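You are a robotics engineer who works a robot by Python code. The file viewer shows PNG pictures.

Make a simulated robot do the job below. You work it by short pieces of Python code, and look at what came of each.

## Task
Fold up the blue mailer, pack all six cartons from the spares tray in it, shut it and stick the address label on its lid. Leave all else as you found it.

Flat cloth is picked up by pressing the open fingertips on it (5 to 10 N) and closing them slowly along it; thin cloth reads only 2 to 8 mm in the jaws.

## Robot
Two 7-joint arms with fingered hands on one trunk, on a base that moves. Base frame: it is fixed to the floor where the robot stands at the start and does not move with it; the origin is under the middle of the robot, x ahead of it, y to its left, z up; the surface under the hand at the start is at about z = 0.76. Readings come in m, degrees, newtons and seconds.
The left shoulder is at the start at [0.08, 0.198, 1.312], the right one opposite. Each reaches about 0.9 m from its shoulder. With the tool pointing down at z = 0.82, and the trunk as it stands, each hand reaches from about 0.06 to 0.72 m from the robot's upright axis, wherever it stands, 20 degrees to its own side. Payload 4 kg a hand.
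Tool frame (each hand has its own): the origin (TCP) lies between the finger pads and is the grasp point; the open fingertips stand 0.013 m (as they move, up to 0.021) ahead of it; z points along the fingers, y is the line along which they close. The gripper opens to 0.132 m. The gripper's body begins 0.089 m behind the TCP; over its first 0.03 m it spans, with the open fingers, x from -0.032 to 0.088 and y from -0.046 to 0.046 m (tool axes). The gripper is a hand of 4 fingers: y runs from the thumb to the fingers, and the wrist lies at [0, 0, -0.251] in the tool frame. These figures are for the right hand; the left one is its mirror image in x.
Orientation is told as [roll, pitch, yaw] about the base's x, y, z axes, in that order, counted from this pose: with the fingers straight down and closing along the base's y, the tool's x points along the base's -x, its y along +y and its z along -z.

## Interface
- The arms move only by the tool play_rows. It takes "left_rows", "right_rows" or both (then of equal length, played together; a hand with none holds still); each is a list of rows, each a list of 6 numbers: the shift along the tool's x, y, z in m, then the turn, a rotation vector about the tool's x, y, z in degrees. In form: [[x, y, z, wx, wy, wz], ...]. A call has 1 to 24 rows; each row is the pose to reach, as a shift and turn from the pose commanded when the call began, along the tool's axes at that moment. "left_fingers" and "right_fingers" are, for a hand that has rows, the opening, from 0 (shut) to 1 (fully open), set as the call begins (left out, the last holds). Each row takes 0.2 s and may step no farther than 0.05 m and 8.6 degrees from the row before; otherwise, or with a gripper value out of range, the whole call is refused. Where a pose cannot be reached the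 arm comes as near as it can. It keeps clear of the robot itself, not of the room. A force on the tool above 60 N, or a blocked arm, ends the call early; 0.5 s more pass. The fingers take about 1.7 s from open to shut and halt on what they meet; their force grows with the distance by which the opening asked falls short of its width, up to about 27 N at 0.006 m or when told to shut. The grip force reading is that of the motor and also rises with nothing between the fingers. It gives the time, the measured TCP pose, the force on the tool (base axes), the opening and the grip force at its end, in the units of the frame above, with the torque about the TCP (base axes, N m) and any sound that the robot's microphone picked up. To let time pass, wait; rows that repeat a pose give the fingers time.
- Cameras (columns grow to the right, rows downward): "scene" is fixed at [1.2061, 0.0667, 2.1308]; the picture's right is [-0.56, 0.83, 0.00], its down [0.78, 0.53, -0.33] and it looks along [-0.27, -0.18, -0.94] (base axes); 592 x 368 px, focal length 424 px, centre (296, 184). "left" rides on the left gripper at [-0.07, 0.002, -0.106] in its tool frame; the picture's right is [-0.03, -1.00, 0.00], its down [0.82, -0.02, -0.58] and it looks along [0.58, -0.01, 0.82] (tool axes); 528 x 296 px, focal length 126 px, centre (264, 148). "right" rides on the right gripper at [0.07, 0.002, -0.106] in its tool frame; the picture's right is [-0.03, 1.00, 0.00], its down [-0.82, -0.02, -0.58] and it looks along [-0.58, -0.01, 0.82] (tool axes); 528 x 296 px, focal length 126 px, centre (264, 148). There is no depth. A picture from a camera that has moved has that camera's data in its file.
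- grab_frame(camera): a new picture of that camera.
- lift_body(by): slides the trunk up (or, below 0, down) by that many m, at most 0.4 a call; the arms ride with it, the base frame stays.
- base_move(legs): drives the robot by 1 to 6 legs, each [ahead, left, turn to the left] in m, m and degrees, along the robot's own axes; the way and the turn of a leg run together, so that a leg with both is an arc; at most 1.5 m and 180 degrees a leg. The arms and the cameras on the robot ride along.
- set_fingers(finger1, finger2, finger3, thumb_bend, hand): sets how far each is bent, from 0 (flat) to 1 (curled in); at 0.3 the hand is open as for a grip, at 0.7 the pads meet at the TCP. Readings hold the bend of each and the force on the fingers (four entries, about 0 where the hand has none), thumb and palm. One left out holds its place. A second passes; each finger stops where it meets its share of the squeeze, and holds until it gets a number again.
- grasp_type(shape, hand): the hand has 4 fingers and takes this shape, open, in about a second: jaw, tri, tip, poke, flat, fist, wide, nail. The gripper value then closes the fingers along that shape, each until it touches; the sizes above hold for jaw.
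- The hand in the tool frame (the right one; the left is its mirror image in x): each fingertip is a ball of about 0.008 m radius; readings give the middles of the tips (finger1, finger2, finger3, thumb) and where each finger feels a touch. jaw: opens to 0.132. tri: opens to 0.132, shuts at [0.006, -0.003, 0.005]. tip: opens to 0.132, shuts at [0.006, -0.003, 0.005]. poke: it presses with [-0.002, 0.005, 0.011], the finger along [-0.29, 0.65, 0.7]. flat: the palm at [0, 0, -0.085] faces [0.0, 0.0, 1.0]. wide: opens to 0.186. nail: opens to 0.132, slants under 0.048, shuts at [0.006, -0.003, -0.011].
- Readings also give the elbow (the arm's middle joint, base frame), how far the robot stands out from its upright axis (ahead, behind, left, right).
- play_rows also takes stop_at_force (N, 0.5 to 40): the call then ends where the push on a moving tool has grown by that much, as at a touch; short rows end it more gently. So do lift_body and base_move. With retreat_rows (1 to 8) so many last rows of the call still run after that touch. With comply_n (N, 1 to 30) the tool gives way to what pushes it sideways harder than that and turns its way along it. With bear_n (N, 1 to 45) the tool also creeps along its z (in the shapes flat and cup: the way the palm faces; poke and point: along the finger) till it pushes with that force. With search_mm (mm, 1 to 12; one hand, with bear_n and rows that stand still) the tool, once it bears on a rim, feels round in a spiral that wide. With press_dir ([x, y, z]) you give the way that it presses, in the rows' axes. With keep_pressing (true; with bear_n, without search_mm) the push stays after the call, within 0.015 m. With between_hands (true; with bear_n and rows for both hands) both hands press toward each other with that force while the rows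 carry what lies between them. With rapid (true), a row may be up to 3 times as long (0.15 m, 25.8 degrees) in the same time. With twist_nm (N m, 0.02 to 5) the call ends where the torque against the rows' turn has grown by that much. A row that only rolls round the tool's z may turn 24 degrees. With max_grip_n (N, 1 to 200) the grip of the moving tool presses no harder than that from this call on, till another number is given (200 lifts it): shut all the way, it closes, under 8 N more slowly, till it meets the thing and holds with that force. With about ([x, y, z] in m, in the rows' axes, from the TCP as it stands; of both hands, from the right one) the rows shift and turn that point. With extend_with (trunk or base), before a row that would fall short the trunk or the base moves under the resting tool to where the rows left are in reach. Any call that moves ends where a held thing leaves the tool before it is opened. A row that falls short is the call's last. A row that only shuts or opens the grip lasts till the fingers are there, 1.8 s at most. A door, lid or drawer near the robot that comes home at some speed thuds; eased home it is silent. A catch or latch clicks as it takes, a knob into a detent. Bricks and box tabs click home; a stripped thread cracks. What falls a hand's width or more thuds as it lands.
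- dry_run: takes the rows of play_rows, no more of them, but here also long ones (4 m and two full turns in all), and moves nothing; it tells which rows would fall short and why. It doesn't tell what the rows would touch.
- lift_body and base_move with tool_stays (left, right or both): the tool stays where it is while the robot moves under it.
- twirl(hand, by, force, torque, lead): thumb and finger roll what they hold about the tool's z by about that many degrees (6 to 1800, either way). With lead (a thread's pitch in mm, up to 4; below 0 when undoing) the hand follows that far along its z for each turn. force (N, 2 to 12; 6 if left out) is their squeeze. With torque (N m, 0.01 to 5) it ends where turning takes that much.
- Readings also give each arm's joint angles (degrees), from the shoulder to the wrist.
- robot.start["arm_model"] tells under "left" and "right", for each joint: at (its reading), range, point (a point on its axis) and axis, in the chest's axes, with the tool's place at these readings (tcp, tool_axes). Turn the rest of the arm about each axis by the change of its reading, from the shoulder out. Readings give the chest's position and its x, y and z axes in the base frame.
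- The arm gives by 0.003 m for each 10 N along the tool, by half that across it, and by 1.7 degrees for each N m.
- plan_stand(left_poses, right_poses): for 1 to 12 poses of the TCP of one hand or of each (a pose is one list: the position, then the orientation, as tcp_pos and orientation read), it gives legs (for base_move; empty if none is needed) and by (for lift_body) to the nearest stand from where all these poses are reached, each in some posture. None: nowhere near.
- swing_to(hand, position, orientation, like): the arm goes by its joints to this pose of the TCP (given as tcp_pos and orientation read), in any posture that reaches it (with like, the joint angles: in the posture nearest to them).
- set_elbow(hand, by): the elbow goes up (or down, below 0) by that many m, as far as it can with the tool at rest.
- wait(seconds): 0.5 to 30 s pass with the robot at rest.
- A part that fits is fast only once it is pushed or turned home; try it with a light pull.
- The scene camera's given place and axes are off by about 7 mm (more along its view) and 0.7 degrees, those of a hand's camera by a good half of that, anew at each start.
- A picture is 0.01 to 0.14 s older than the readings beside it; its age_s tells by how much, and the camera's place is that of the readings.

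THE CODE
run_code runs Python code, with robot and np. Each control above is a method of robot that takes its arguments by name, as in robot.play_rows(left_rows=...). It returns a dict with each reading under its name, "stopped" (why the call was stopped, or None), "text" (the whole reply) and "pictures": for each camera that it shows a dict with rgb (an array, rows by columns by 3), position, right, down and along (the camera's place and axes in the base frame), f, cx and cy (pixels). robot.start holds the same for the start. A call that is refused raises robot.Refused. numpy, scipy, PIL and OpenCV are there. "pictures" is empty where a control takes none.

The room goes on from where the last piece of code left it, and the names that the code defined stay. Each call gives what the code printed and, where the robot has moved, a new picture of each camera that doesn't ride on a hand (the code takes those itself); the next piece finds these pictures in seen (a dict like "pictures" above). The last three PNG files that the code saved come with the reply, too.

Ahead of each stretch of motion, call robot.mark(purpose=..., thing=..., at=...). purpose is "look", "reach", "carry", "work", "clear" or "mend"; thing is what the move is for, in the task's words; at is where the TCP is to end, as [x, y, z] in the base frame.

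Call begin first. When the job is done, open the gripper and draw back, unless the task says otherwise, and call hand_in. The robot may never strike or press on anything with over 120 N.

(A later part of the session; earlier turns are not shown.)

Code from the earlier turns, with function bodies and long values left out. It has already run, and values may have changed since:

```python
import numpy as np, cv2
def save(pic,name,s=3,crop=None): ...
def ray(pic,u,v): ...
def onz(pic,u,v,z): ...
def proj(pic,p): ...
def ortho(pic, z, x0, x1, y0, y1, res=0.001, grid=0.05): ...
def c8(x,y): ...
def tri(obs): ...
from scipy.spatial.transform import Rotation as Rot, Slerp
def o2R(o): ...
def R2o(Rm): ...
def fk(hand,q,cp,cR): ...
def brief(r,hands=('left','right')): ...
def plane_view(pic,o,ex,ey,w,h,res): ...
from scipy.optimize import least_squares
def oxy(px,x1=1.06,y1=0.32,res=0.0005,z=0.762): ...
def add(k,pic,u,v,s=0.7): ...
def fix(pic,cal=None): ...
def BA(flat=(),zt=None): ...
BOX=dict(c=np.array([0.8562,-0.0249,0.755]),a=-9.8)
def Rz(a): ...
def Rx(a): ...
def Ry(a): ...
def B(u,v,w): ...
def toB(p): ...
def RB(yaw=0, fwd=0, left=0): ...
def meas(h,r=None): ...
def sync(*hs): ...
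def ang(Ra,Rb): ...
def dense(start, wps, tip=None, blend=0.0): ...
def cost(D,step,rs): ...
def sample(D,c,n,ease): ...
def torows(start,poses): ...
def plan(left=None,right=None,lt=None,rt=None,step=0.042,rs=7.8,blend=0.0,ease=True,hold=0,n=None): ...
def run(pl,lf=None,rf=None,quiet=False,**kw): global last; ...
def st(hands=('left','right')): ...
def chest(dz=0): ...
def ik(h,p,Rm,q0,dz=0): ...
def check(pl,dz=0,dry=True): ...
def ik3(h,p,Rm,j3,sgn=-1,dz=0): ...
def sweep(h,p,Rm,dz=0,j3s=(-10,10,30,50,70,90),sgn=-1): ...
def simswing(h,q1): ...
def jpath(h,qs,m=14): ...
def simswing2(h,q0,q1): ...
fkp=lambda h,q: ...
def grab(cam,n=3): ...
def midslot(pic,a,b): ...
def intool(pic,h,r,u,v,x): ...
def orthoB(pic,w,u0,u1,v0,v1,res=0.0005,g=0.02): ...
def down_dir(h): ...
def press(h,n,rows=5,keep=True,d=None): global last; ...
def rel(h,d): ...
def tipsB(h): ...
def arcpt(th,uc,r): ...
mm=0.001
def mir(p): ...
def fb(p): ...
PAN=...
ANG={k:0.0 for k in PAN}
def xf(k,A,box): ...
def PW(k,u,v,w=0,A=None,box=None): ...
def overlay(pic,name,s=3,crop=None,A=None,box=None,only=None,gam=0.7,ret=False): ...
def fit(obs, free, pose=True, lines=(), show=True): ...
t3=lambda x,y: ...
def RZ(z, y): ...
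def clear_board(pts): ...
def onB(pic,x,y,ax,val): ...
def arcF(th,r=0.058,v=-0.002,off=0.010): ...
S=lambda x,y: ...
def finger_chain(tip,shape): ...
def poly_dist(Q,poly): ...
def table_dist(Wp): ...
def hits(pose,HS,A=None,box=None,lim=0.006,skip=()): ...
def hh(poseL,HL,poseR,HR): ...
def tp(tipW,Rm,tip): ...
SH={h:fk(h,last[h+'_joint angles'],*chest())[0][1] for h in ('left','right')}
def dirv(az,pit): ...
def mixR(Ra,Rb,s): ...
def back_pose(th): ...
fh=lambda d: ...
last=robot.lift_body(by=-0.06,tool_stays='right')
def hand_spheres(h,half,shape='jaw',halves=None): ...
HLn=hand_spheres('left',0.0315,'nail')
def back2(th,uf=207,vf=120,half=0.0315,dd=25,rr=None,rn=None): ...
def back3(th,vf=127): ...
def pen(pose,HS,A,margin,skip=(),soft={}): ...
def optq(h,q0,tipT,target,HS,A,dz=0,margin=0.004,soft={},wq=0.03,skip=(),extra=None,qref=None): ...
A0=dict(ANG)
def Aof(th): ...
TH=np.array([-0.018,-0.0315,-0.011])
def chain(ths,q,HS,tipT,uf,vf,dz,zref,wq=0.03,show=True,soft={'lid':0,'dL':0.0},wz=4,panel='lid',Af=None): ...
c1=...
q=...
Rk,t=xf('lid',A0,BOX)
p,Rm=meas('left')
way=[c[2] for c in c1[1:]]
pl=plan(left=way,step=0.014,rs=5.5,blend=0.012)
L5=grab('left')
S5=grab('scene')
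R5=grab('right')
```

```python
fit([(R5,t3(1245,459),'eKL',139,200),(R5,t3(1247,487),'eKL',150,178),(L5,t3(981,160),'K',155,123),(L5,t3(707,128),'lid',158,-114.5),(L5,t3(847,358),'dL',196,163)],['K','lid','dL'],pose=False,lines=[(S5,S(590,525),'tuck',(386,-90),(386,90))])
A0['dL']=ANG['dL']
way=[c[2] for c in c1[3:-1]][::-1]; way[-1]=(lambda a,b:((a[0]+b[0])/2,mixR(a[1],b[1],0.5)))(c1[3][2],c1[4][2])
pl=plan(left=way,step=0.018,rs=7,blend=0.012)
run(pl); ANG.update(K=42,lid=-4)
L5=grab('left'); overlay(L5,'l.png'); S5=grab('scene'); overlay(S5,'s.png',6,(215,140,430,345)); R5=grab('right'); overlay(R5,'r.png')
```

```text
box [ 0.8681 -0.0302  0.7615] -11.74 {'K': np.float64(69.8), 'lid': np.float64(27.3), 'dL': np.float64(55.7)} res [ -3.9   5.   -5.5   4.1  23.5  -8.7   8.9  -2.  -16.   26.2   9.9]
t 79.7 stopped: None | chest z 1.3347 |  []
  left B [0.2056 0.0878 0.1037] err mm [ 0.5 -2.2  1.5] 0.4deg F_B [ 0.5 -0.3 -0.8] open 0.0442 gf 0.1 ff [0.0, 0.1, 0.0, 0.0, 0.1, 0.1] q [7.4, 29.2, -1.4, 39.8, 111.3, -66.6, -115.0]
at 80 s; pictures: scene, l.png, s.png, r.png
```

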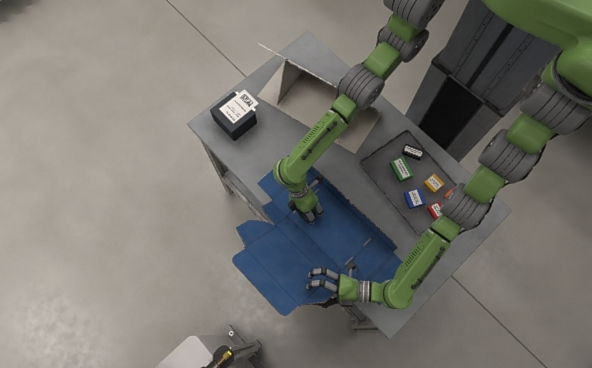

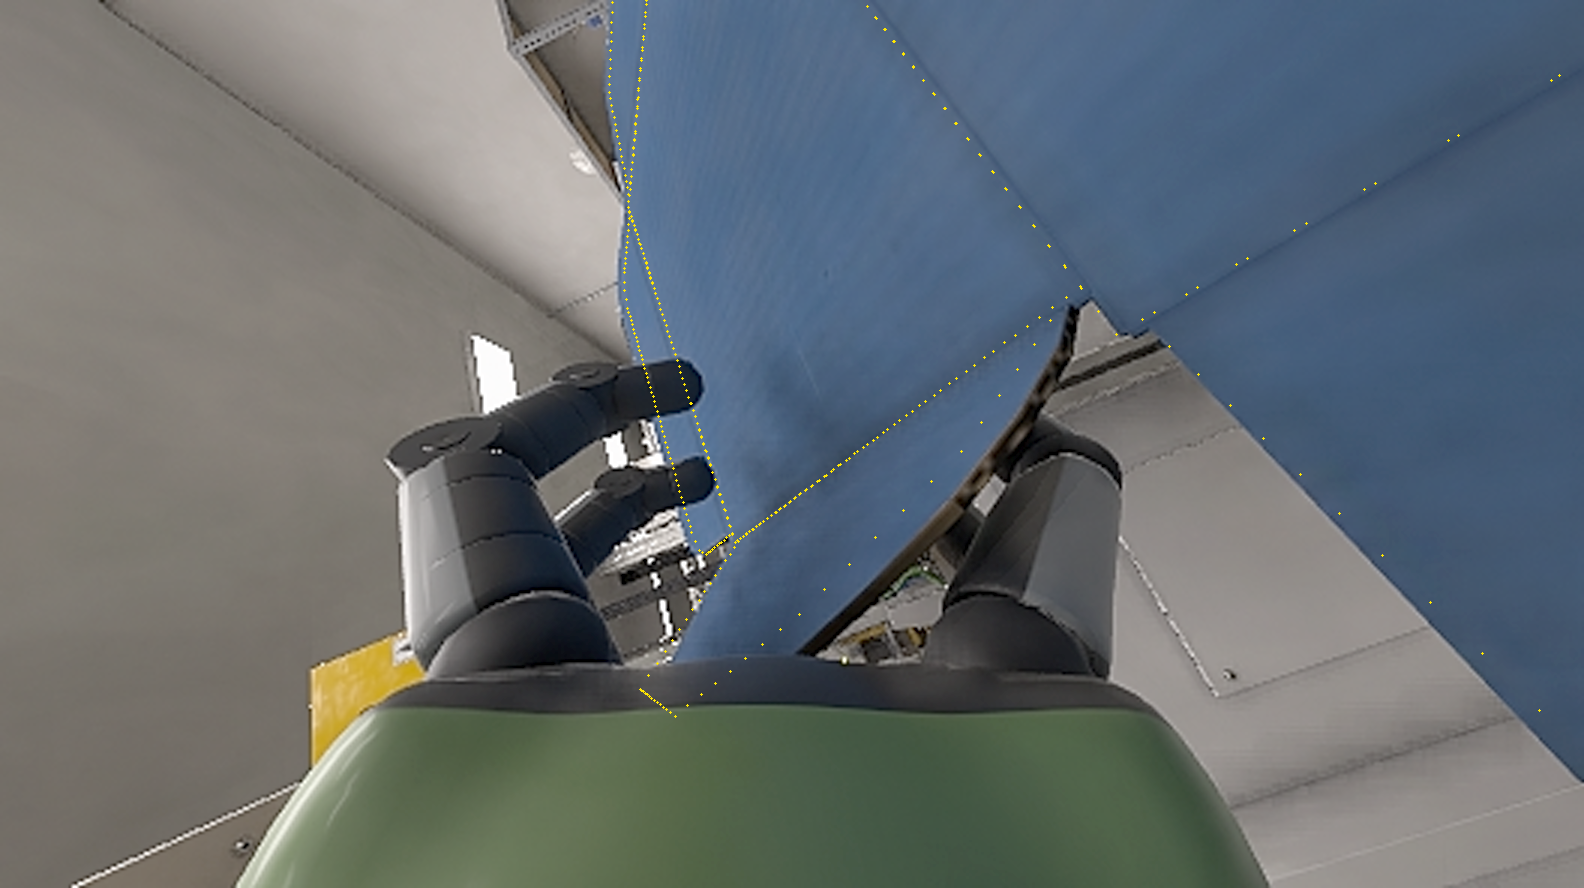

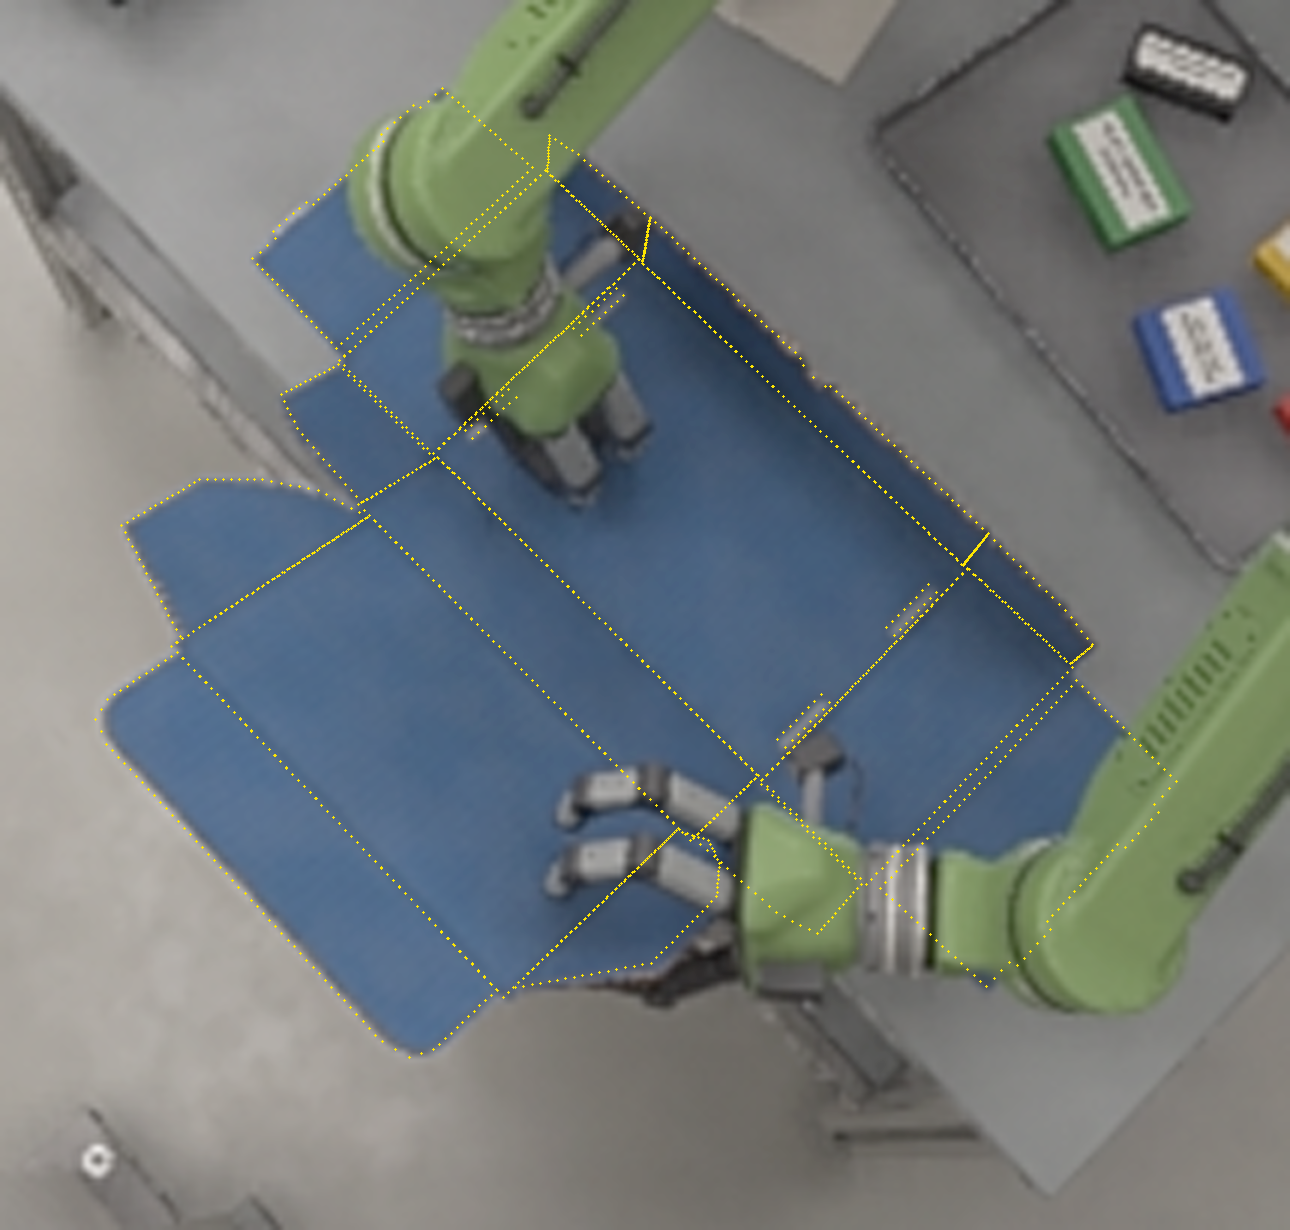

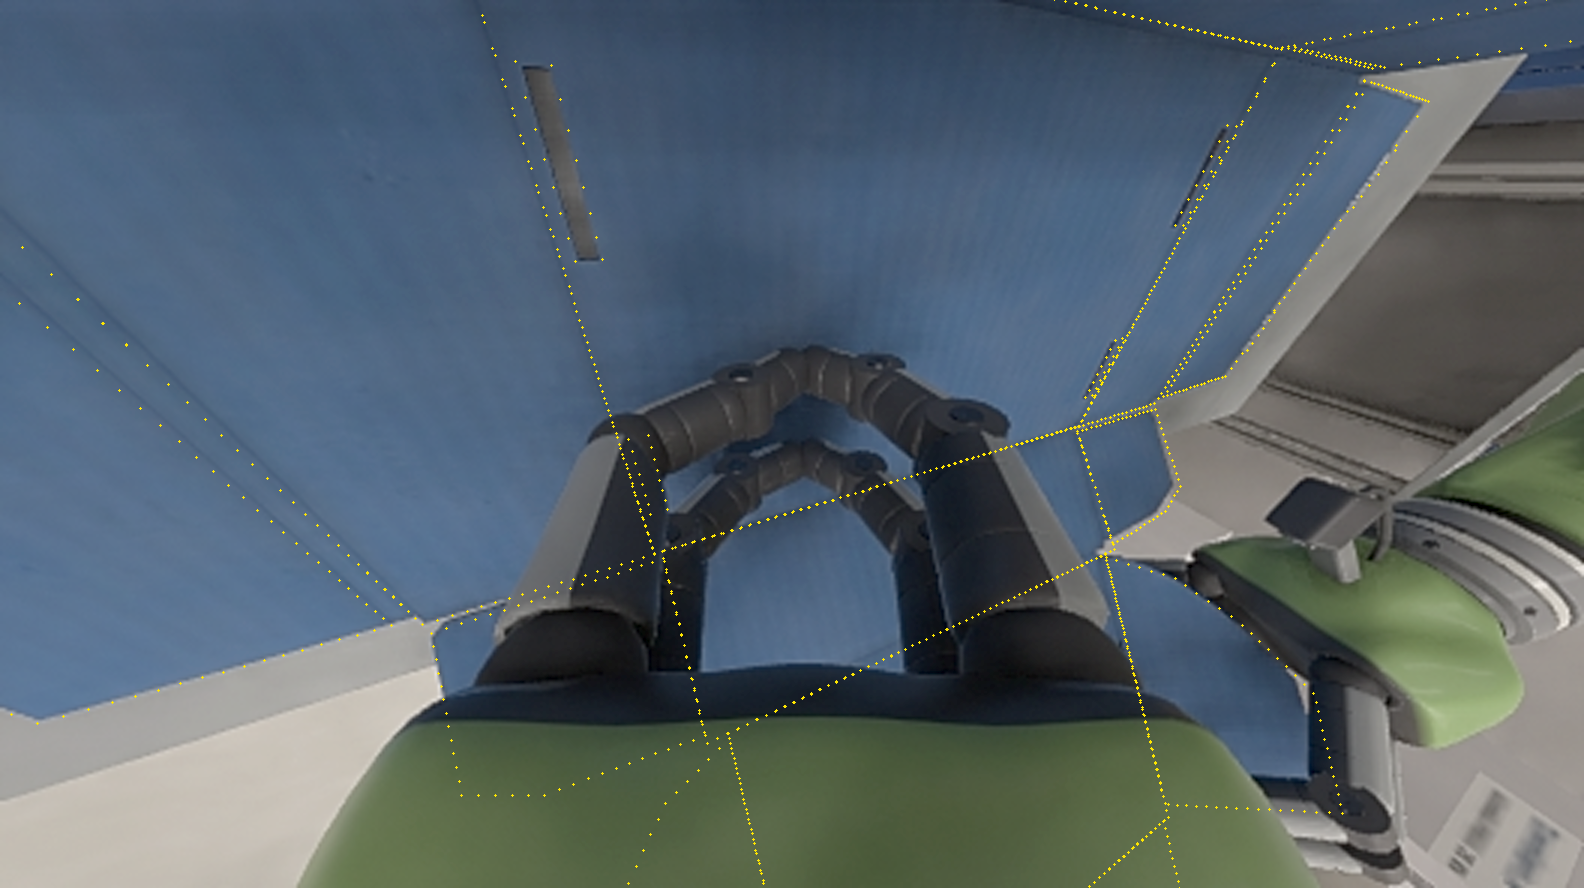

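```python
from scipy.ndimage import map_coordinates
THK=2.5
def cut_edges(k):
    poly=np.array(PAN[k][2],float); out=[]
    hs=[PAN[j][1] for j in PAN if PAN[j][1] is not None and (j==k or PAN[j][0]==k)]
    area=np.sum(poly[:,0]*np.roll(poly[:,1],-1)-poly[:,1]*np.roll(poly[:,0],-1))
    for a,b in zip(poly,np.roll(poly,-1,0)):
        d=b-a; L=np.linalg.norm(d); on=any(abs(h[1][0]*(a-h[0])[1]-h[1][1]*(a-h[0])[0])<0.1 and abs(h[1][0]*(b-h[0])[1]-h[1][1]*(b-h[0])[0])<0.1 for h in hs)
        if L<12: continue
        n=np.array([d[1],-d[0]])/L*np.sign(area); m=int(L/7)
        for t in (np.arange(m)+0.5)/m: out.append((*(a+d*t),*(d/L),*n,on))
    return np.array(out)
EDG={k:cut_edges(k) for k in PAN if k[0] not in 'sB'}
def robot_spheres():
    Cs=[];Rs_=[]
    for h in ('left','right'):
        p,Rm=meas(h); C,Rr,N=hand_spheres(h,0,last[h+'_shape'],[abs(t[1]) for t in last[h+'_fingertips']]); Cs.append(p+C@Rm.T); Rs_.append(Rr+0.003)
        pts=fk(h,last[h+'_joint angles'],*chest())[0]
        for a,b,r in ((pts[2],pts[3],0.07),(pts[3],pts[5],0.055)): Cs.append(np.linspace(a,b,12)); Rs_.append(np.full(12,r))
    return np.vstack(Cs),np.concatenate(Rs_)
def ray_hits(o,D,A,box,skip):
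    best=np.full(len(D),np.inf)
    for k in PAN:
        if k[0]=='s' or k==skip: continue
        Rk,t=xf(k,A,box); ol=(o-t)@Rk; dl=D@Rk; s=-ol[2]/(dl[:,2]+1e-12); Q=ol+dl*s[:,None]; Q[:,2]=-0.0012
        ins=(poly_dist(Q,PAN[k][2])<=-0.0012)&(s>0.01); best=np.where(ins,np.minimum(best,s),best)
    return best
def autofit(pics,free,pose=True,rng=(10,5,3),show=True,extra=()):
    Cs,Rs_=robot_spheres()
    for rg in rng:
        items=[]
        for pic in pics:
            im=pic['rgb'].astype(float); bl=(im[...,2]-im[...,0])/(im[...,2]+im[...,0]+12); o=pic['position']; H,W_=bl.shape; r_=rg if pic['cam']!='scene' else max(2.5,rg*0.5)
            for k,E in EDG.items():
                Rk,t=xf(k,ANG,BOX); w=0 if (o-t)@Rk[:,2]>0 else -THK
                loc=np.c_[E[:,:2],np.full(len(E),w)]*mm; Pw=t+loc@Rk.T; ok=(Pw-o)@pic['along']>0.03
                if not ok.any(): continue
                uv=proj(pic,Pw); tn=proj(pic,Pw+np.c_[E[:,2:4],np.zeros(len(E))]@Rk.T*0.001)-uv; on=proj(pic,Pw+np.c_[E[:,4:6],np.zeros(len(E))]@Rk.T*0.001)-uv
                nr=np.c_[tn[:,1],-tn[:,0]]; nr/=np.linalg.norm(nr,axis=1)[:,None]+1e-9; sg=(nr*on).sum(1); nr*=np.sign(sg)[:,None]
                ok&=(np.abs(sg)*40>4)&(uv[:,0]>r_+2)&(uv[:,0]<W_-r_-2)&(uv[:,1]>r_+2)&(uv[:,1]<H-r_-2)
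                if not ok.any(): continue
                uo=uv+nr*3; Do=pic['along']+np.outer((uo[:,0]-pic['cx'])/pic['f'],pic['right'])+np.outer((uo[:,1]-pic['cy'])/pic['f'],pic['down'])
                ok&=np.isinf(ray_hits(o,Do,ANG,BOX,k))
                D=Pw-o; L=np.linalg.norm(D,axis=1); Dn=D/L[:,None]; far=np.linalg.norm(Cs-o,axis=1)>Rs_+0.012; s=np.clip((Cs[far]-o)@Dn.T,0,L); 
                ok&=(np.linalg.norm(o+s[...,None]*Dn-Cs[far][:,None],axis=-1)>Rs_[far][:,None]).all(0)
                ss=np.arange(-r_,r_+0.01,0.25)
                for i in np.where(ok)[0]:
                    q=uv[i]+ss[:,None]*nr[i]; v=map_coordinates(bl,[q[:,1]-0.5,q[:,0]-0.5],order=1)
                    hi,lo=v[:4].mean(),v[-4:].mean()
                    if hi<0.2 or lo>0.1 or hi-lo<0.18: continue
                    b=map_coordinates(im[...,2]-im[...,0],[q[:,1]-0.5,q[:,0]-0.5],order=1); mid=(b[:4].mean()+max(b[-4:].mean(),-6))/2
                    j=np.argmax(b<mid)
                    if j==0: continue
                    x=ss[j-1]+0.25*(b[j-1]-mid)/(b[j-1]-b[j]); items.append((pic,k,loc[i],nr[i],uv[i]+x*nr[i]))
        G={}
        for pic,k,l,n,p in items: G.setdefault((id(pic),k),[pic,k,[],[],[]]); g=G[(id(pic),k)]; g[2].append(l); g[3].append(n); g[4].append(p)
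        G=[(g[0],g[1],np.array(g[2]),np.array(g[3]),np.array(g[4])) for g in G.values()]; A_in=dict(ANG)
        def un(x):
            A=dict(A_in); A.update(zip(free,x[3:])); return A,dict(c=BOX['c']+np.r_[x[:2]*mm,0],a=BOX['a']+x[2])
        def f(x):
            A,bx=un(x); r=[]
            for pic,k,l,n,p in G:
                Rk,t=xf(k,A,bx); sig=np.hypot(0.5,pic['f']*0.0012/((t+l@Rk.T-pic['position'])@pic['along'])); r.append(((proj(pic,t+l@Rk.T)-p)*n).sum(1)/sig)
            for pic,px,k,u,v in extra: r.append((proj(pic,PW(k,u,v,0,A,bx))-px)*2)
            return np.concatenate(r+[x[:3]*(0.02 if pose else 100),(x[3:]-[A_in[k] for k in free])*0.03])
        s=least_squares(f,np.r_[0,0,0,[ANG[k] for k in free]],loss='soft_l1'); A,bx=un(s.x); ANG.update({k:float(v) for k,v in A.items()}); BOX.update(bx)
    sd=np.sqrt(np.diag(np.linalg.inv(s.jac.T@s.jac)))
    if show: print('box',BOX['c'],round(BOX['a'],2),' '.join('%s=%.1f(%.1f)'%(k,ANG[k],d) for k,d in zip(free,sd[3:])),'n',len(items),'med res %.2f'%np.median(np.abs(s.fun)))
ANG.update(K=42,lid=-4,dL=46)
autofit([S5,L5,R5],['K','lid','dL','dR','tuck','F'])
overlay(S5,'s.png',6,(215,140,430,345)); overlay(L5,'l.png')
```

```text
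box [ 0.8687 -0.029   0.7615] -11.94 K=38.3(0.5) lid=2.9(0.7) dL=52.0(0.7) dR=0.5(0.5) tuck=-1.5(0.7) F=91.2(1.2) n 254 med res 0.29
at 80 s; pictures: s.png, l.png
```

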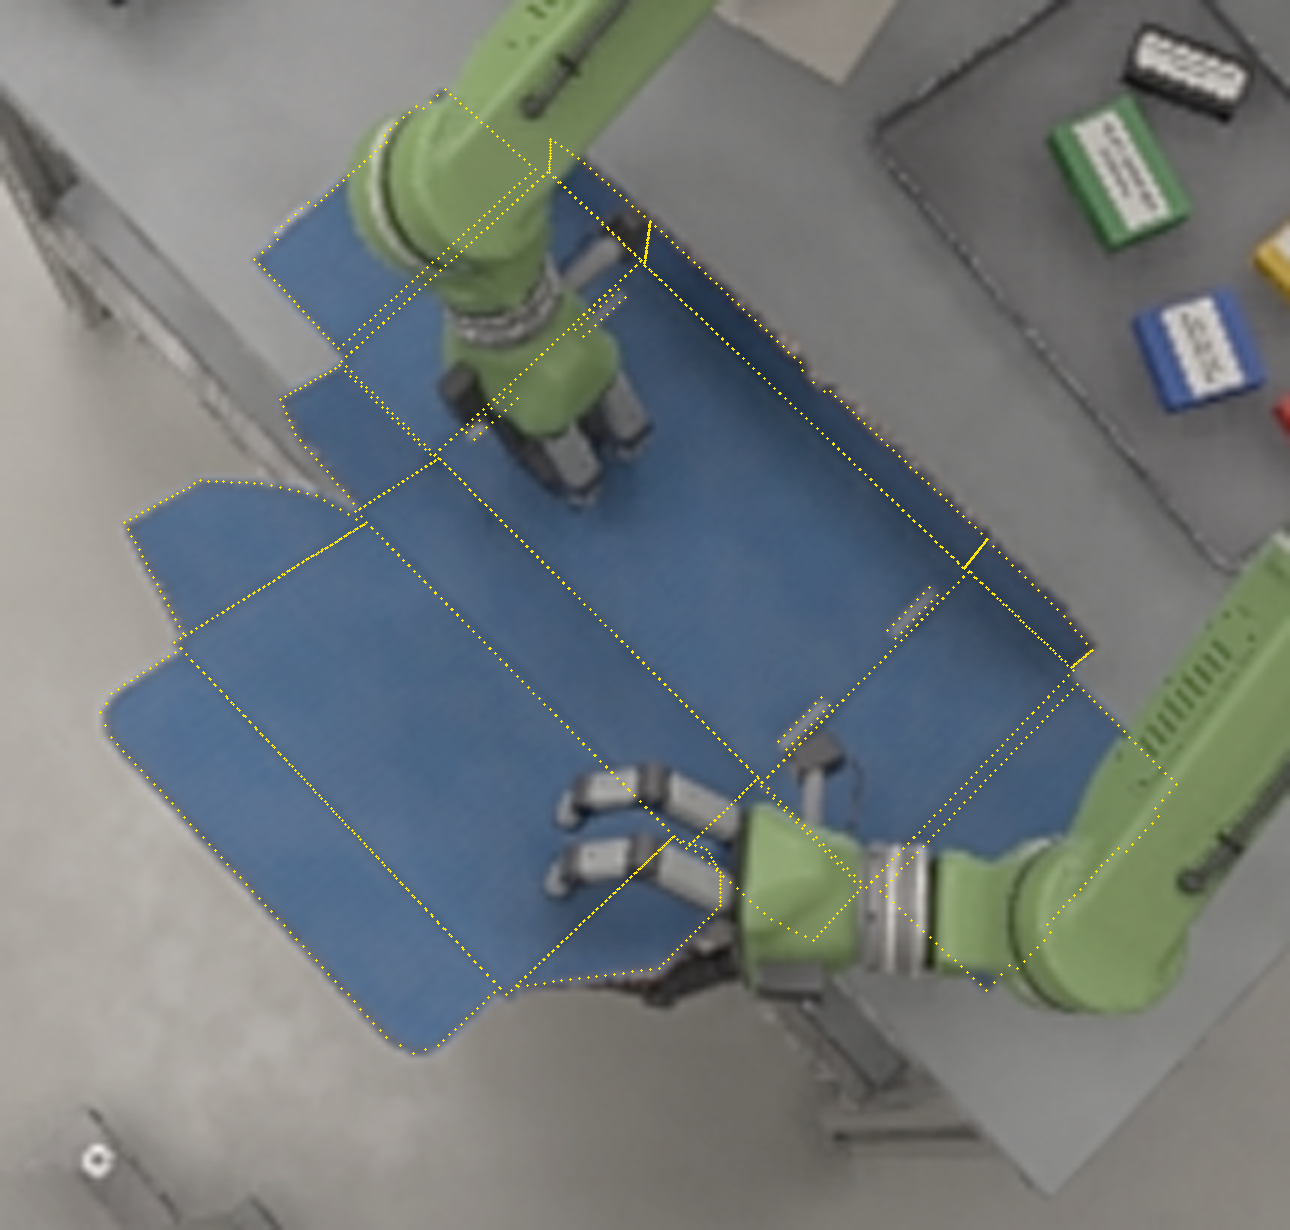

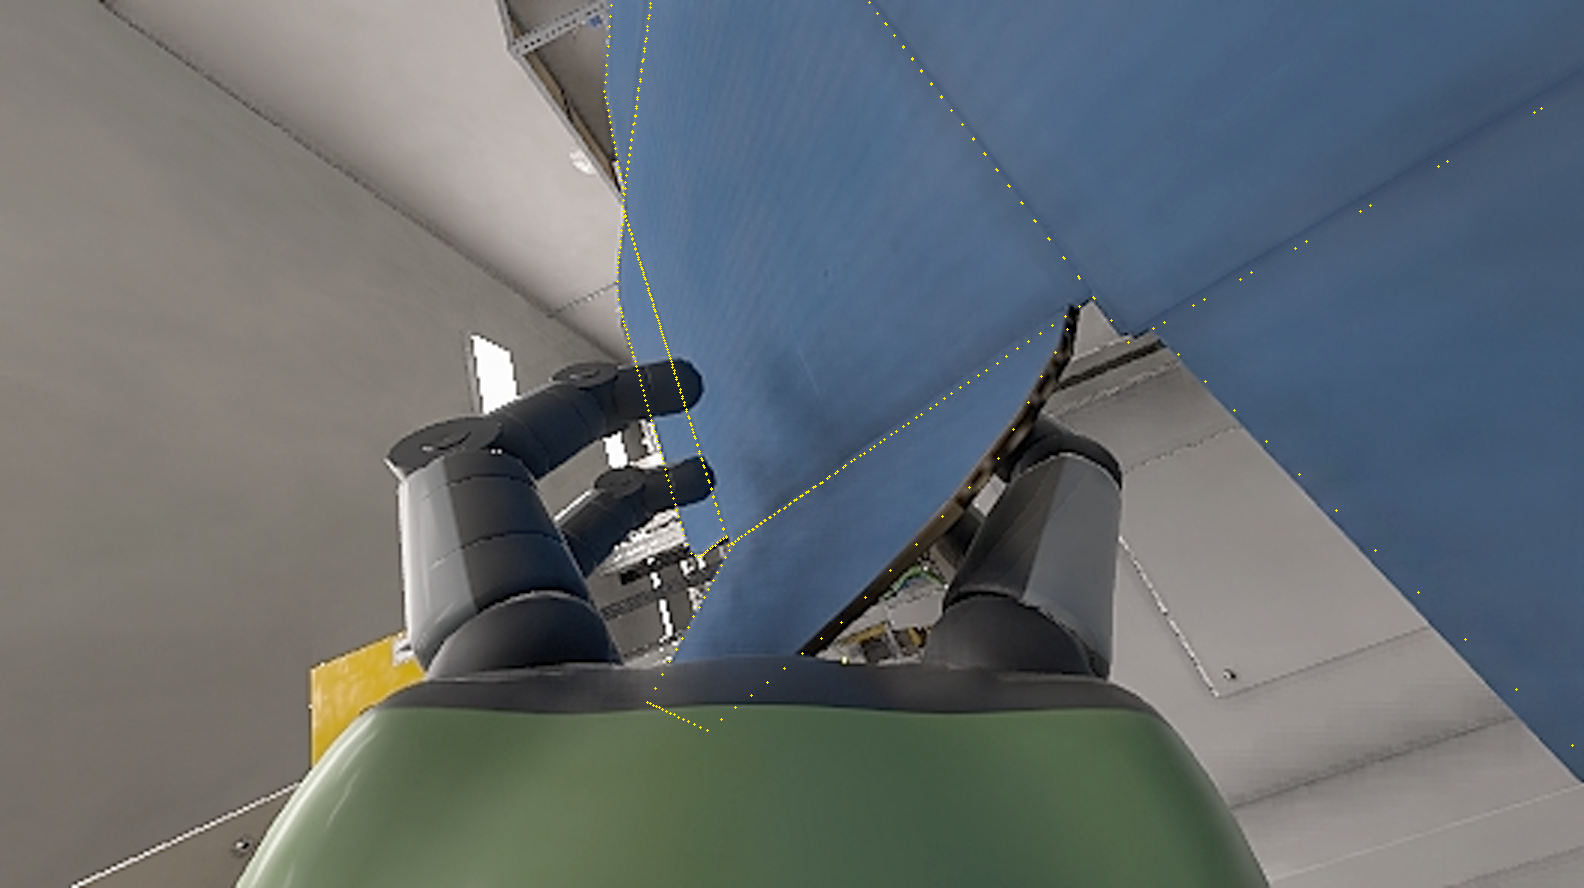

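```python
A0=dict(ANG); A0.update(K=38,lid=1,tuck=0,dR=0)
def Aof2(th):
    A=dict(A0); A['K']=th; A['lid']=np.interp(th,[38,80,135],[1,13,17]); A['tuck']=np.interp(th,[38,80],[0,2]); return A
for name,half,shape,tipx in (('nail f3',0.0315,'nail',0.018),('jaw f3',0.05,'jaw',0.018),('jaw f4',0.05,'jaw',-0.018)):
    HS=hand_spheres('left',half,shape); tipT=np.array([tipx,-half,-0.011 if shape=='nail' else 0.005]); print(name)
    chain([38,50,65,80,95,110,125,135],np.array([5,30,5,25,110,-50,-100.]),HS,tipT,340 if tipx>0 else 330,92,0.04,lambda th:[np.interp(th,[38,135],[0.7,0.3]),-0.7,np.interp(th,[38,135],[-0.2,-0.5])],panel='tuck',Af=Aof2,soft={'tuck':0,'lid':0},wz=2)
```

```text
nail f3
38 [ -4.  56.   0.  20.  52. -59. -65.] 49.4 err 0.7 [ 0.44 -0.49 -0.75] [ 0.24 -0.75  0.62] {'lid/f3.m': 0.9, 'lid/f4.m': -3.4, 'lid/f4.d': -4.7, 'lid/f4.tip': -6.0, 'tuck/f3.m': -4.9, 'tuck/f3.d': -4.0, 'tuck/f3.tip': -1.4, 'tuck/f4.tip': -1.8, 'dL/f3.m': 0.7}
50 [  5.  54.   3.  20.  81. -74.   4.] 29.4 err 0.1 [ 0.42 -0.74 -0.53] [0.91 0.33 0.26] {'tuck/f3.m': -2.3, 'tuck/f3.d': -9.7, 'tuck/f3.tip': -4.6, 'tuck/f4.tip': -2.7}
65 [ 10.  38.   0.  22. 136. -86.  49.] 28.1 err 0.1 [ 0.58 -0.8   0.15] [ 0.49  0.2  -0.85] {'tuck/f3.m': -2.0, 'tuck/f3.d': -9.8, 'tuck/f3.tip': -4.6}
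80 [  12.   38.    0.   20.  139. -117.  111.] 94.2 err 0.1 [ 0.23 -0.96  0.19] [-0.18 -0.23 -0.95] {'lid/f1.p': -1.7, 'lid/f1.m': 0.7, 'lid/f2.d': -1.6, 'lid/f2.tip': -4.6, 'tuck/f3.tip': 0.6, 'dL/f1.p': -1.5, 'dL/f2.p': -13.2}
95 [  11.   35.   12.   30.  127. -145.  111.] 1.9 err 0.0 [-0.25 -0.94 -0.24] [ 0.34  0.15 -0.93] {'lid/f2.tip': 1.0, 'tuck/f3.tip': 0.5}
110 [  11.   15.   21.   49.  134. -152.  108.] 1.5 err 0.0 [-0.25 -0.93 -0.27] [ 0.59  0.07 -0.81] {'lid/f2.tip': 0.7, 'tuck/f3.tip': 0.5}
125 [  11.    2.   23.   65.  129. -154.   96.] 1.1 err 0.0 [-0.25 -0.88 -0.4 ] [ 0.78  0.06 -0.62] {'lid/f2.tip': -0.0, 'tuck/f3.tip': 0.5}
135 [  11.   -4.   20.   76.  118. -147.   80.] 0.9 err 0.0 [-0.21 -0.85 -0.49] [ 0.88  0.05 -0.47] {'lid/f2.tip': -0.1, 'tuck/f3.tip': 0.5}
jaw f3
38 [  0.  51.   6.  20.  63. -52. -12.] 31.1 err 0.1 [ 0.6  -0.52 -0.6 ] [0.77 0.21 0.6 ] {'tuck/f3.m': -2.8, 'tuck/f3.d': -9.5, 'tuck/f3.tip': -4.5, 'tuck/f4.tip': -1.0}
50 [ -3.  54.  14.  20.  47. -77.  24.] 40.2 err 0.1 [ 0.37 -0.4  -0.84] [0.93 0.16 0.33] {'tuck/f3.m': -1.2, 'tuck/f3.d': -10.2, 'tuck/f3.tip': -4.8, 'tuck/f4.d': -1.9, 'tuck/f4.tip': -8.2}
65 [ 14.  30.  20.  21. 111. -86.  52.] 38.7 err 0.3 [ 0.49 -0.86 -0.15] [ 0.57  0.45 -0.69] {'tuck/f3.m': -5.8, 'tuck/f3.d': -9.3, 'tuck/f3.tip': -3.9}
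80 [ 12.  -6.  32.  46. 137. -73.  29.] 27.0 err 0.1 [ 0.73 -0.65  0.23] [ 0.63  0.5  -0.59] {'tuck/f3.m': -2.0, 'tuck/f3.d': -9.8, 'tuck/f3.tip': -4.6}
95 [ 10. -24.  33.  59. 149. -67.  17.] 25.2 err 0.1 [ 0.8  -0.51  0.31] [ 0.58  0.54 -0.62] {'tuck/f3.m': -1.0, 'tuck/f3.d': -10.3, 'tuck/f3.tip': -4.8}
110 [ 13. -26.  25.  61. 158. -82.   8.] 26.3 err 0.1 [ 0.76 -0.51  0.4 ] [ 0.64  0.59 -0.48] {'tuck/f3.m': -1.7, 'tuck/f3.d': -10.0, 'tuck/f3.tip': -4.7}
125 [  22.  -21.   14.   63.  158. -103.   -1.] 29.3 err 0.1 [ 0.68 -0.59  0.44] [ 0.7   0.7  -0.14] {'tuck/f3.m': -3.2, 'tuck/f3.d': -9.3, 'tuck/f3.tip': -4.4}
135 [  29.  -18.    7.   61.  158. -118.  -10.] 33.7 err 0.2 [ 0.63 -0.65  0.43] [0.67 0.73 0.14] {'tuck/f3.m': -4.5, 'tuck/f3.d': -8.7, 'tuck/f3.tip': -4.2}
jaw f4
38 [ -3.  53.   7.  20.  34. -52.  13.] 30.2 err 0.4 [ 0.57 -0.27 -0.78] [0.82 0.19 0.53] {'lid/f4.d': -0.6, 'tuck/f4.m': 0.5, 'tuck/f4.d': -9.6, 'tuck/f4.tip': -5.6}
50 [ -5.  43.  27.  20.  32. -77.  28.] 22.5 err 0.4 [ 0.42 -0.2  -0.89] [0.91 0.12 0.4 ] {'tuck/f4.m': 0.4, 'tuck/f4.d': -9.7, 'tuck/f4.tip': -5.5}
65 [-18.  13.  67.  20.   6. -85.  24.] 27.9 err 0.1 [ 0.54  0.14 -0.83] [ 0.81 -0.37  0.46] {'tuck/f4.m': -1.7, 'tuck/f4.d': -9.9, 'tuck/f4.tip': -4.7}
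80 [-25. -18.  89.  33.   6. -85. -15.] 55.2 err 0.1 [ 0.6   0.06 -0.8 ] [ 0.35 -0.92  0.19] {'tuck/f3.m': 0.0, 'tuck/f4.m': -7.8, 'tuck/f4.d': -10.6, 'tuck/f4.tip': -3.2}
95 [ -19.  -14.   89.   33.   44. -118.  -33.] 3.0 err 0.0 [ 0.18 -0.14 -0.97] [-0.04 -0.99  0.14] {'tuck/f4.tip': 0.5}
110 [ -12.  -24.   89.   41.   61. -124.  -15.] 1.6 err 0.0 [ 0.05 -0.31 -0.95] [ 0.26 -0.91  0.31] {'tuck/f4.tip': 0.5}
125 [   2.  -33.   87.   41.   80. -120.  -10.] 0.8 err 0.0 [-0.03 -0.63 -0.78] [ 0.6  -0.64  0.49] {'tuck/f4.tip': 0.5}
135 [   6.  -40.   83.   46.   84. -116.  -22.] 0.4 err 0.0 [-0.01 -0.72 -0.7 ] [ 0.57 -0.57  0.59] {'lid/f3.tip': 0.8, 'tuck/f4.tip': 0.5}
at 80 s; pictures: none, as the robot has not moved
```

```python
BOX0=dict(BOX); BOX['c']=B(-0.062,0,0)
def top_pose(th,side,lagmax=0,half=0.0315,uf=345,vf=90):
    A=Aof2(th); Rk,t=xf('tuck',A,BOX); n=Rk[:,2]; s=(th-38)/97
    z=np.array([np.interp(s,[0,0.5,1],[0.56,0.4,0.15]),-0.78,np.interp(s,[0,0.5,1],[-0.26,-0.3,-0.4])]); z=Rz(BOX['a'])@z/np.linalg.norm(z)
    y=n-z*(n@z); y/=np.linalg.norm(y); y=Rot.from_rotvec(z*np.radians(lagmax*s)).apply(y)*(-side); Rm=np.stack([np.cross(y,z),y,z],1)
    return tp(PW('tuck',uf,vf,-11.5,A)-n*0.018*abs(Rm[:,0]@n),Rm,[0,side*half,-0.011]),A
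for side,lag,q in ((-1,0,[5,30,5,25,110,-60,-120.]),(-1,-35,[5,30,5,25,110,-60,-120.]),(-1,35,[5,30,5,25,110,-60,-120.]),(1,0,[5,30,5,25,110,-60,60.])):
    print('side',side,'lag',lag); q=np.array(q)
    for th in (38,50,65,80,100,120,135):
        ps,A=top_pose(th,side,lag); q,ep,er=ik('left',*ps,q,0.08); w=ps[0]-0.251*ps[1][:,2]; hz=np.linalg.norm((w-SH['left'])[:2])
        print(' ',th,toB(ps[0]).round(3),'max trunk %.3f'%(w[2]+np.sqrt(0.636**2-hz**2)),q.round(0),'%.1f %.1f'%(ep,er),'z.n %.2f'%(ps[1][:,2]@xf('tuck',A,BOX)[0][:,2]),fh(hits(ps,HLn,A,lim=-0.001)))
BOX.update(BOX0)
```

```text
side -1 lag 0
  38 [0.289 0.065 0.177] max trunk 1.399 [   5.   44.   -5.   21.  109.  -66. -136.] 0.0 0.0 z.n -0.56 {'dL/f4.p': -4.4, 'dL/palm': -6.7}
  50 [0.235 0.063 0.217] max trunk 1.495 [   6.   15.   12.   56.   96.  -73. -127.] 0.0 0.0 z.n -0.60 {}
  65 [0.156 0.064 0.246] max trunk 1.588 [   8.   -1.   18.   78.   93.  -82. -138.] 0.0 0.0 z.n -0.55 {}
  80 [0.072 0.069 0.252] max trunk 1.645 [  11.  -14.   19.   93.   96.  -92. -155.] 0.0 0.0 z.n -0.42 {}
  100 [-0.022  0.076  0.23 ] max trunk 1.668 [  18.  -20.    7.  109.  102. -106. -172.] 0.0 0.0 z.n -0.16 {}
  120 [-0.104  0.084  0.178] max trunk 1.646 [  25.  -12.  -12.  118.  115. -137. -172.] 18.2 10.1 z.n 0.14 {}
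  135 [-0.148  0.09   0.121] max trunk 1.604 [  30.  -10.  -12.  109.  132. -164. -172.] 39.5 16.2 z.n 0.33 {}
side -1 lag -35
  38 [0.289 0.065 0.177] max trunk 1.399 [   5.   44.   -5.   21.  109.  -66. -136.] 0.0 0.0 z.n -0.56 {'dL/f4.p': -4.4, 'dL/palm': -6.7}
  50 [0.237 0.063 0.219] max trunk 1.494 [   6.   15.   13.   55.   96.  -73. -123.] 0.0 0.0 z.n -0.60 {}
  65 [0.16  0.063 0.251] max trunk 1.589 [   8.   -2.   20.   76.   93.  -82. -128.] 0.0 0.0 z.n -0.55 {}
  80 [0.077 0.066 0.26 ] max trunk 1.651 [  11.  -15.   22.   92.   96.  -91. -138.] 0.0 0.0 z.n -0.42 {}
  100 [-0.019  0.07   0.244] max trunk 1.681 [  16.  -27.   21.  103.  101. -105. -149.] 0.0 0.0 z.n -0.16 {}
  120 [-0.105  0.076  0.196] max trunk 1.666 [  24.  -34.   18.  105.  106. -119. -164.] 0.0 0.0 z.n 0.14 {}
  135 [-0.156  0.082  0.142] max trunk 1.628 [  29.  -20.  -12.  115.  109. -133. -172.] 5.3 2.9 z.n 0.33 {}
side -1 lag 35
  38 [0.289 0.065 0.177] max trunk 1.399 [   5.   44.   -5.   21.  109.  -66. -136.] 0.0 0.0 z.n -0.56 {'dL/f4.p': -4.4, 'dL/palm': -6.7}
  50 [0.234 0.062 0.215] max trunk 1.493 [   6.   16.   11.   56.   96.  -72. -132.] 0.0 0.0 z.n -0.60 {'dL/cam': -1.3}
  65 [0.158 0.065 0.241] max trunk 1.581 [   8.   -0.   16.   78.   94.  -82. -149.] 0.0 0.0 z.n -0.55 {'dL/cam': -1.4}
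  80 [0.078 0.072 0.245] max trunk 1.634 [  12.  -12.   16.   92.   96.  -92. -171.] 0.0 0.0 z.n -0.42 {}
  100 [-0.01   0.082  0.225] max trunk 1.657 [  17.   -3.  -12.  120.  104. -120. -172.] 15.7 11.3 z.n -0.16 {}
  120 [-0.085  0.091  0.178] max trunk 1.639 [  25.   -3.  -12.  115.  137. -164. -172.] 41.6 18.9 z.n 0.14 {}
  135 [-0.125  0.095  0.127] max trunk 1.603 [  14.   -5.  -12.  120.  125. -164. -172.] 60.4 34.1 z.n 0.33 {'dL/f1.m': -8.7, 'dL/f1.d': -10.6, 'dL/f1.tip': -6.0}
side 1 lag 0
  38 [0.289 0.065 0.177] max trunk 1.399 [  5.  44.  -5.  21. 109. -66.  44.] 0.0 0.0 z.n -0.56 {'dL/f2.p': -4.4, 'dL/palm': -6.7}
  50 [0.235 0.063 0.217] max trunk 1.495 [  6.  15.  12.  56.  96. -73.  53.] 0.0 0.0 z.n -0.60 {}
  65 [0.156 0.064 0.246] max trunk 1.588 [  8.  -2.  18.  78.  93. -82.  42.] 0.0 0.0 z.n -0.55 {}
  80 [0.072 0.069 0.252] max trunk 1.645 [ 11. -15.  19.  93.  96. -92.  25.] 0.0 0.0 z.n -0.42 {}
  100 [-0.022  0.076  0.23 ] max trunk 1.668 [  18.  -26.   18.  103.  102. -106.    7.] 0.0 0.0 z.n -0.16 {}
  120 [-0.104  0.084  0.178] max trunk 1.646 [  26.  -30.   13.  104.  106. -120.  -16.] 0.0 0.0 z.n 0.14 {}
  135 [-0.148  0.09   0.121] max trunk 1.604 [  31.  -29.    8.   98.  104. -127.  -38.] 0.0 0.0 z.n 0.33 {}
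at 80 s; pictures: none, as the robot has not moved
```

```python
q=np.array(last['left_joint angles']); way=[]; Acur=dict(ANG)
for uf,vf,n in ((212,103,-16),(212,118,-18),(212,134,-12),(212,152,4),(214,172,26),(218,195,52)):
    tgt=PW('lid',uf,vf,n,Acur); q,ps,c=optq('left',q,TH,tgt,HLn,Acur,margin=0.005,soft={'lid':0.002,'dL':0.002 if vf<110 else 0.005},wq=0.08); way.append(ps)
    print(q.round(0),round(c,1),fh(hits(ps,HLn,Acur,lim=0.003)))
sync('left'); pl=plan(left=way,step=0.022,blend=0.012); check(pl)
robot.mark(purpose='clear',thing='blue mailer',at=pl['left'][-1][0].tolist())
run(pl)
robot.mark(purpose='reach',thing='blue mailer',at=(meas('right')[0]+[0,0,0.06]).tolist())
last=robot.lift_body(by=0.062); sync(); st()
S5=grab('scene'); L5=grab('left'); R5=grab('right'); autofit([S5,L5,R5],['K','lid','dL','F']); overlay(S5,'s.png',6,(215,140,430,345))
```

```text
[   7.   27.    0.   39.  117.  -64. -123.] 0.4 {}
[   9.   27.    0.   39.  117.  -64. -123.] 0.0 {}
[  11.   25.    1.   41.  116.  -67. -125.] 0.1 {}
[  14.   23.    2.   45.  116.  -73. -126.] 0.2 {}
[  17.   19.    3.   49.  119.  -77. -125.] 0.2 {}
[  21.   15.    5.   54.  123.  -82. -124.] 0.3 {}
left 8 rows; ik err [0.001 0.001 0.305] q end [  21.   17.    2.   56.  123.  -82. -124.]
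every row is in reach
left fingertips at the last pose, as now bent (base frame): [[1.024, 0.112, 0.935], [1.047, 0.127, 0.958], [1.081, 0.146, 0.911], [1.058, 0.13, 0.887]]
t 81.8 stopped: None | chest z 1.3348 |  []
  left B [0.1543 0.1833 0.1638] err mm [-0.  -0.8  1.5] 0.2deg F_B [ 0.4 -0.3 -0.2] open 0.0442 gf 0.0 ff [0.0, 0.0, 0.0, 0.1, 0.1, 0.0] q [20.6, 15.9, 2.3, 56.8, 122.3, -81.7, -123.3]
t 83.1 stopped: None | chest z 1.3966 |  []
  left B [0.1569 0.1835 0.2234] err mm [0. 0. 0.] 0.0deg F_B [ 0.  -0.1  0.5] open 0.0442 gf 0.0 ff [0.0, 0.0, 0.1, 0.0, 0.0, 0.0] q [20.8, 15.6, 2.6, 56.9, 122.4, -81.9, -123.2]
  right B [ 0.024  -0.0674  0.0629] err mm [0. 0. 0.] 0.0deg F_B [0.7 0.2 0.9] open 0.0 gf 27.0 ff [0.0, 0.1, 0.0, 0.0, 0.0, 0.0] q [-1.8, -6.5, 63.5, 18.8, 49.9, -90.5, -68.2]
  board clearance 0.076
box [ 0.8689 -0.0294  0.7615] -11.85 K=39.2(0.5) lid=1.9(0.7) dL=50.9(0.6) F=91.2(0.2) n 283 med res 0.23
at 83 s; pictures: scene, s.png
```

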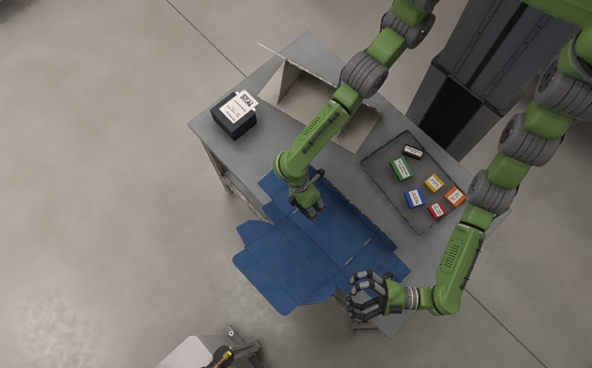

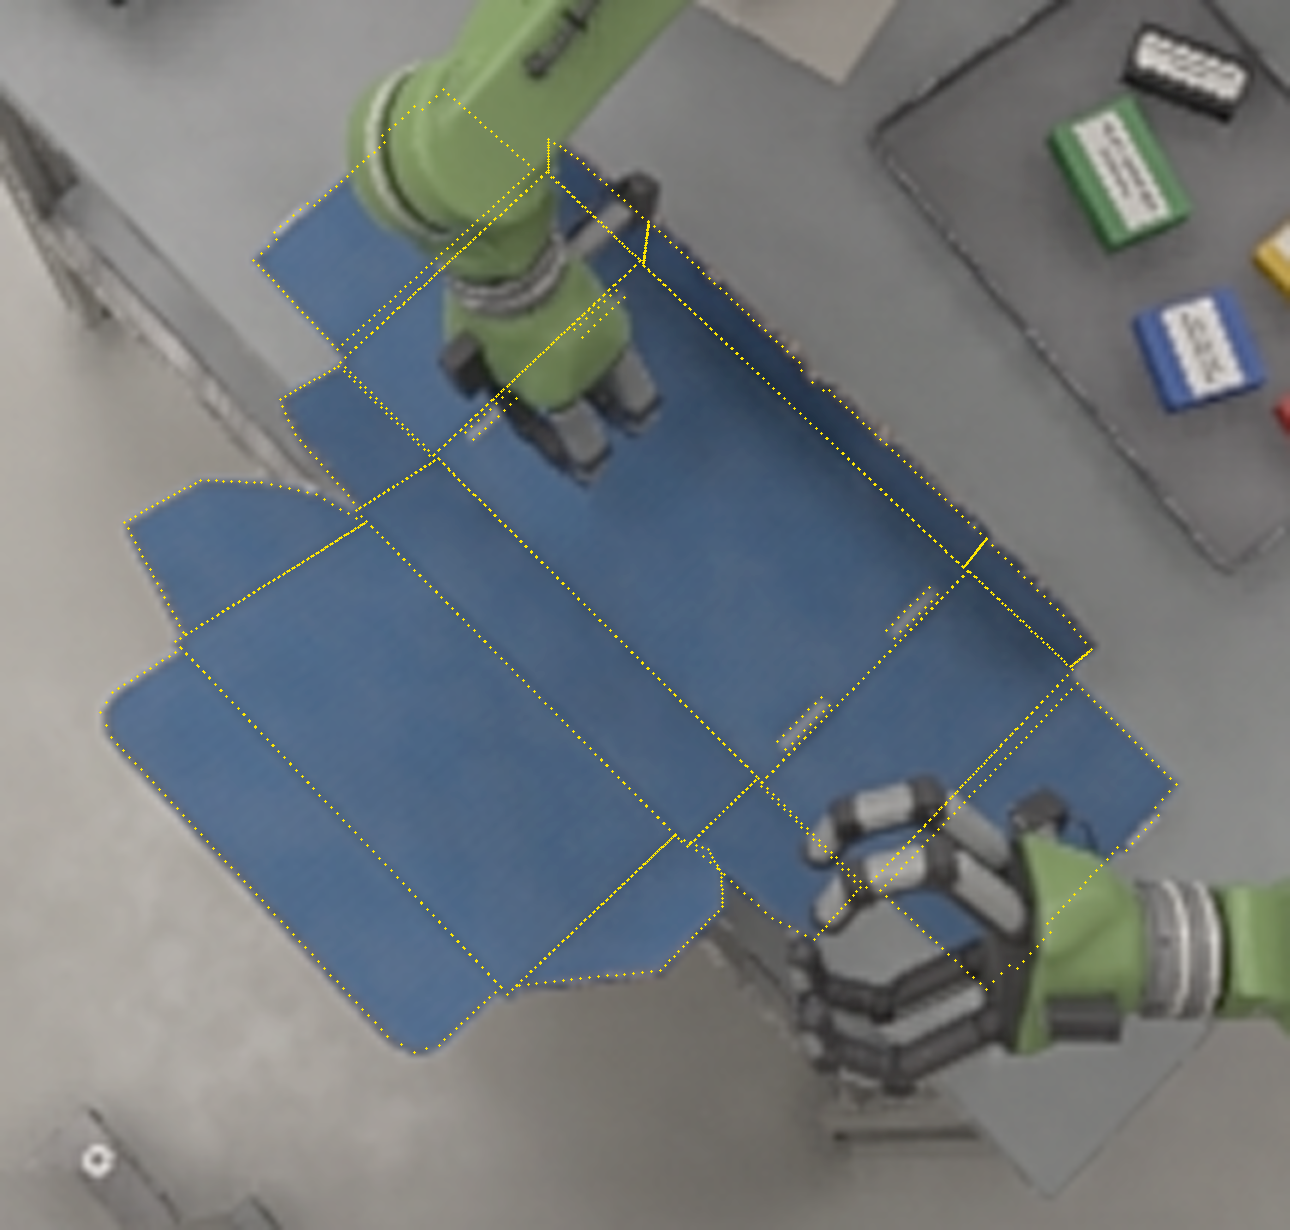

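```python
Rh=RB(0,0,17)
pl=plan(right=[(B(0.035,-0.22,0.06),Rh),(B(0.04,-0.247,0.016),Rh)],step=0.03,blend=0.02); check(pl)
HLn=hand_spheres('left',0.031,'nail')
for d in (0.03,0.07): print(fh(hits(meas('left'),HLn,box=dict(c=B(-d,0,0),a=BOX['a']),lim=0.012)))
q,_,_=ik('right',B(-0.028,-0.247,0.014),RB(0,-4,17),np.array([19,8,40,20,45,-90,-85.])); print(q.round(0),clear_board(fk('right',q,*chest())[0]))
robot.mark(purpose='reach',thing='blue mailer',at=pl['right'][-1][0].tolist())
run(pl); sync('right')
robot.mark(purpose='work',thing='blue mailer',at=B(-0.028,-0.247,0.014).tolist())
press('right',8,rows=3,keep=False)
rows=[rel('right',[-d,0,0])+[0,0,0] for d in (0.007,0.019,0.032,0.045,0.057,0.066,0.07)]
last=robot.play_rows(right_rows=rows,bear_n=9,press_dir=down_dir('right')); sync('right'); st(('right',))
BOX['c']=B(-0.066,0,0)
S5=grab('scene'); L5=grab('left'); R5=grab('right'); autofit([S5,L5,R5],['K','lid','dL','F'],rng=(16,8,3)); overlay(S5,'s.png',6,(215,120,430,325))
```

```text
right 8 rows; ik err [0.003 0.001 0.075] q end [ 18.  13.  41.  14.  43. -88. -87.]
every row is in reach
right fingertips at the last pose, as now bent (base frame): [[0.841, -0.269, 0.776], [0.876, -0.277, 0.776], [0.874, -0.286, 0.774], [0.838, -0.278, 0.775]]
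{}
{}
[ 20.  -3.  51.  24.  45. -99. -83.] 0.03070640700021854
t 85.2 stopped: None | chest z 1.3968 |  []
  right B [ 0.0382 -0.2478  0.0156] err mm [-1.8 -0.8 -0.4] 0.3deg F_B [ 0.3 -0.  -1.2] open 0.0 gf 26.8 ff [0.0, 0.0, 0.0, 0.1, 0.0, 0.0] q [18.2, 13.0, 40.1, 16.2, 43.5, -89.8, -86.9]
  board clearance 0.073
t 86.3 stopped: None | chest z 1.397 |  []
  right B [ 0.0399 -0.2479  0.0138] err mm [0. 0. 0.] 0.0deg F_B [-2.7  1.3 10.2] open 0.0 gf 27.0 ff [0.1, 0.0, 0.1, 0.2, 0.0, 0.1] q [18.1, 14.2, 38.4, 16.0, 43.1, -88.8, -87.4]
  board clearance 0.074
t 88.1 stopped: None | chest z 1.3969 |  []
  right B [-0.0281 -0.2485  0.0134] err mm [0. 0. 0.] 0.0deg F_B [ 2.6 -0.8  8. ] open 0.0 gf 26.8 ff [0.0, 0.0, 0.2, 0.0, 0.0, 0.0] q [21.2, -8.5, 55.7, 25.0, 44.6, -93.9, -87.1]
  board clearance 0.020
box [ 0.8146 -0.0159  0.7615] -13.79 K=46.7(1.5) lid=-10.2(1.9) dL=60.3(2.3) F=91.2(33.3) n 86 med res 0.46
at 88 s; pictures: scene, s.png
```

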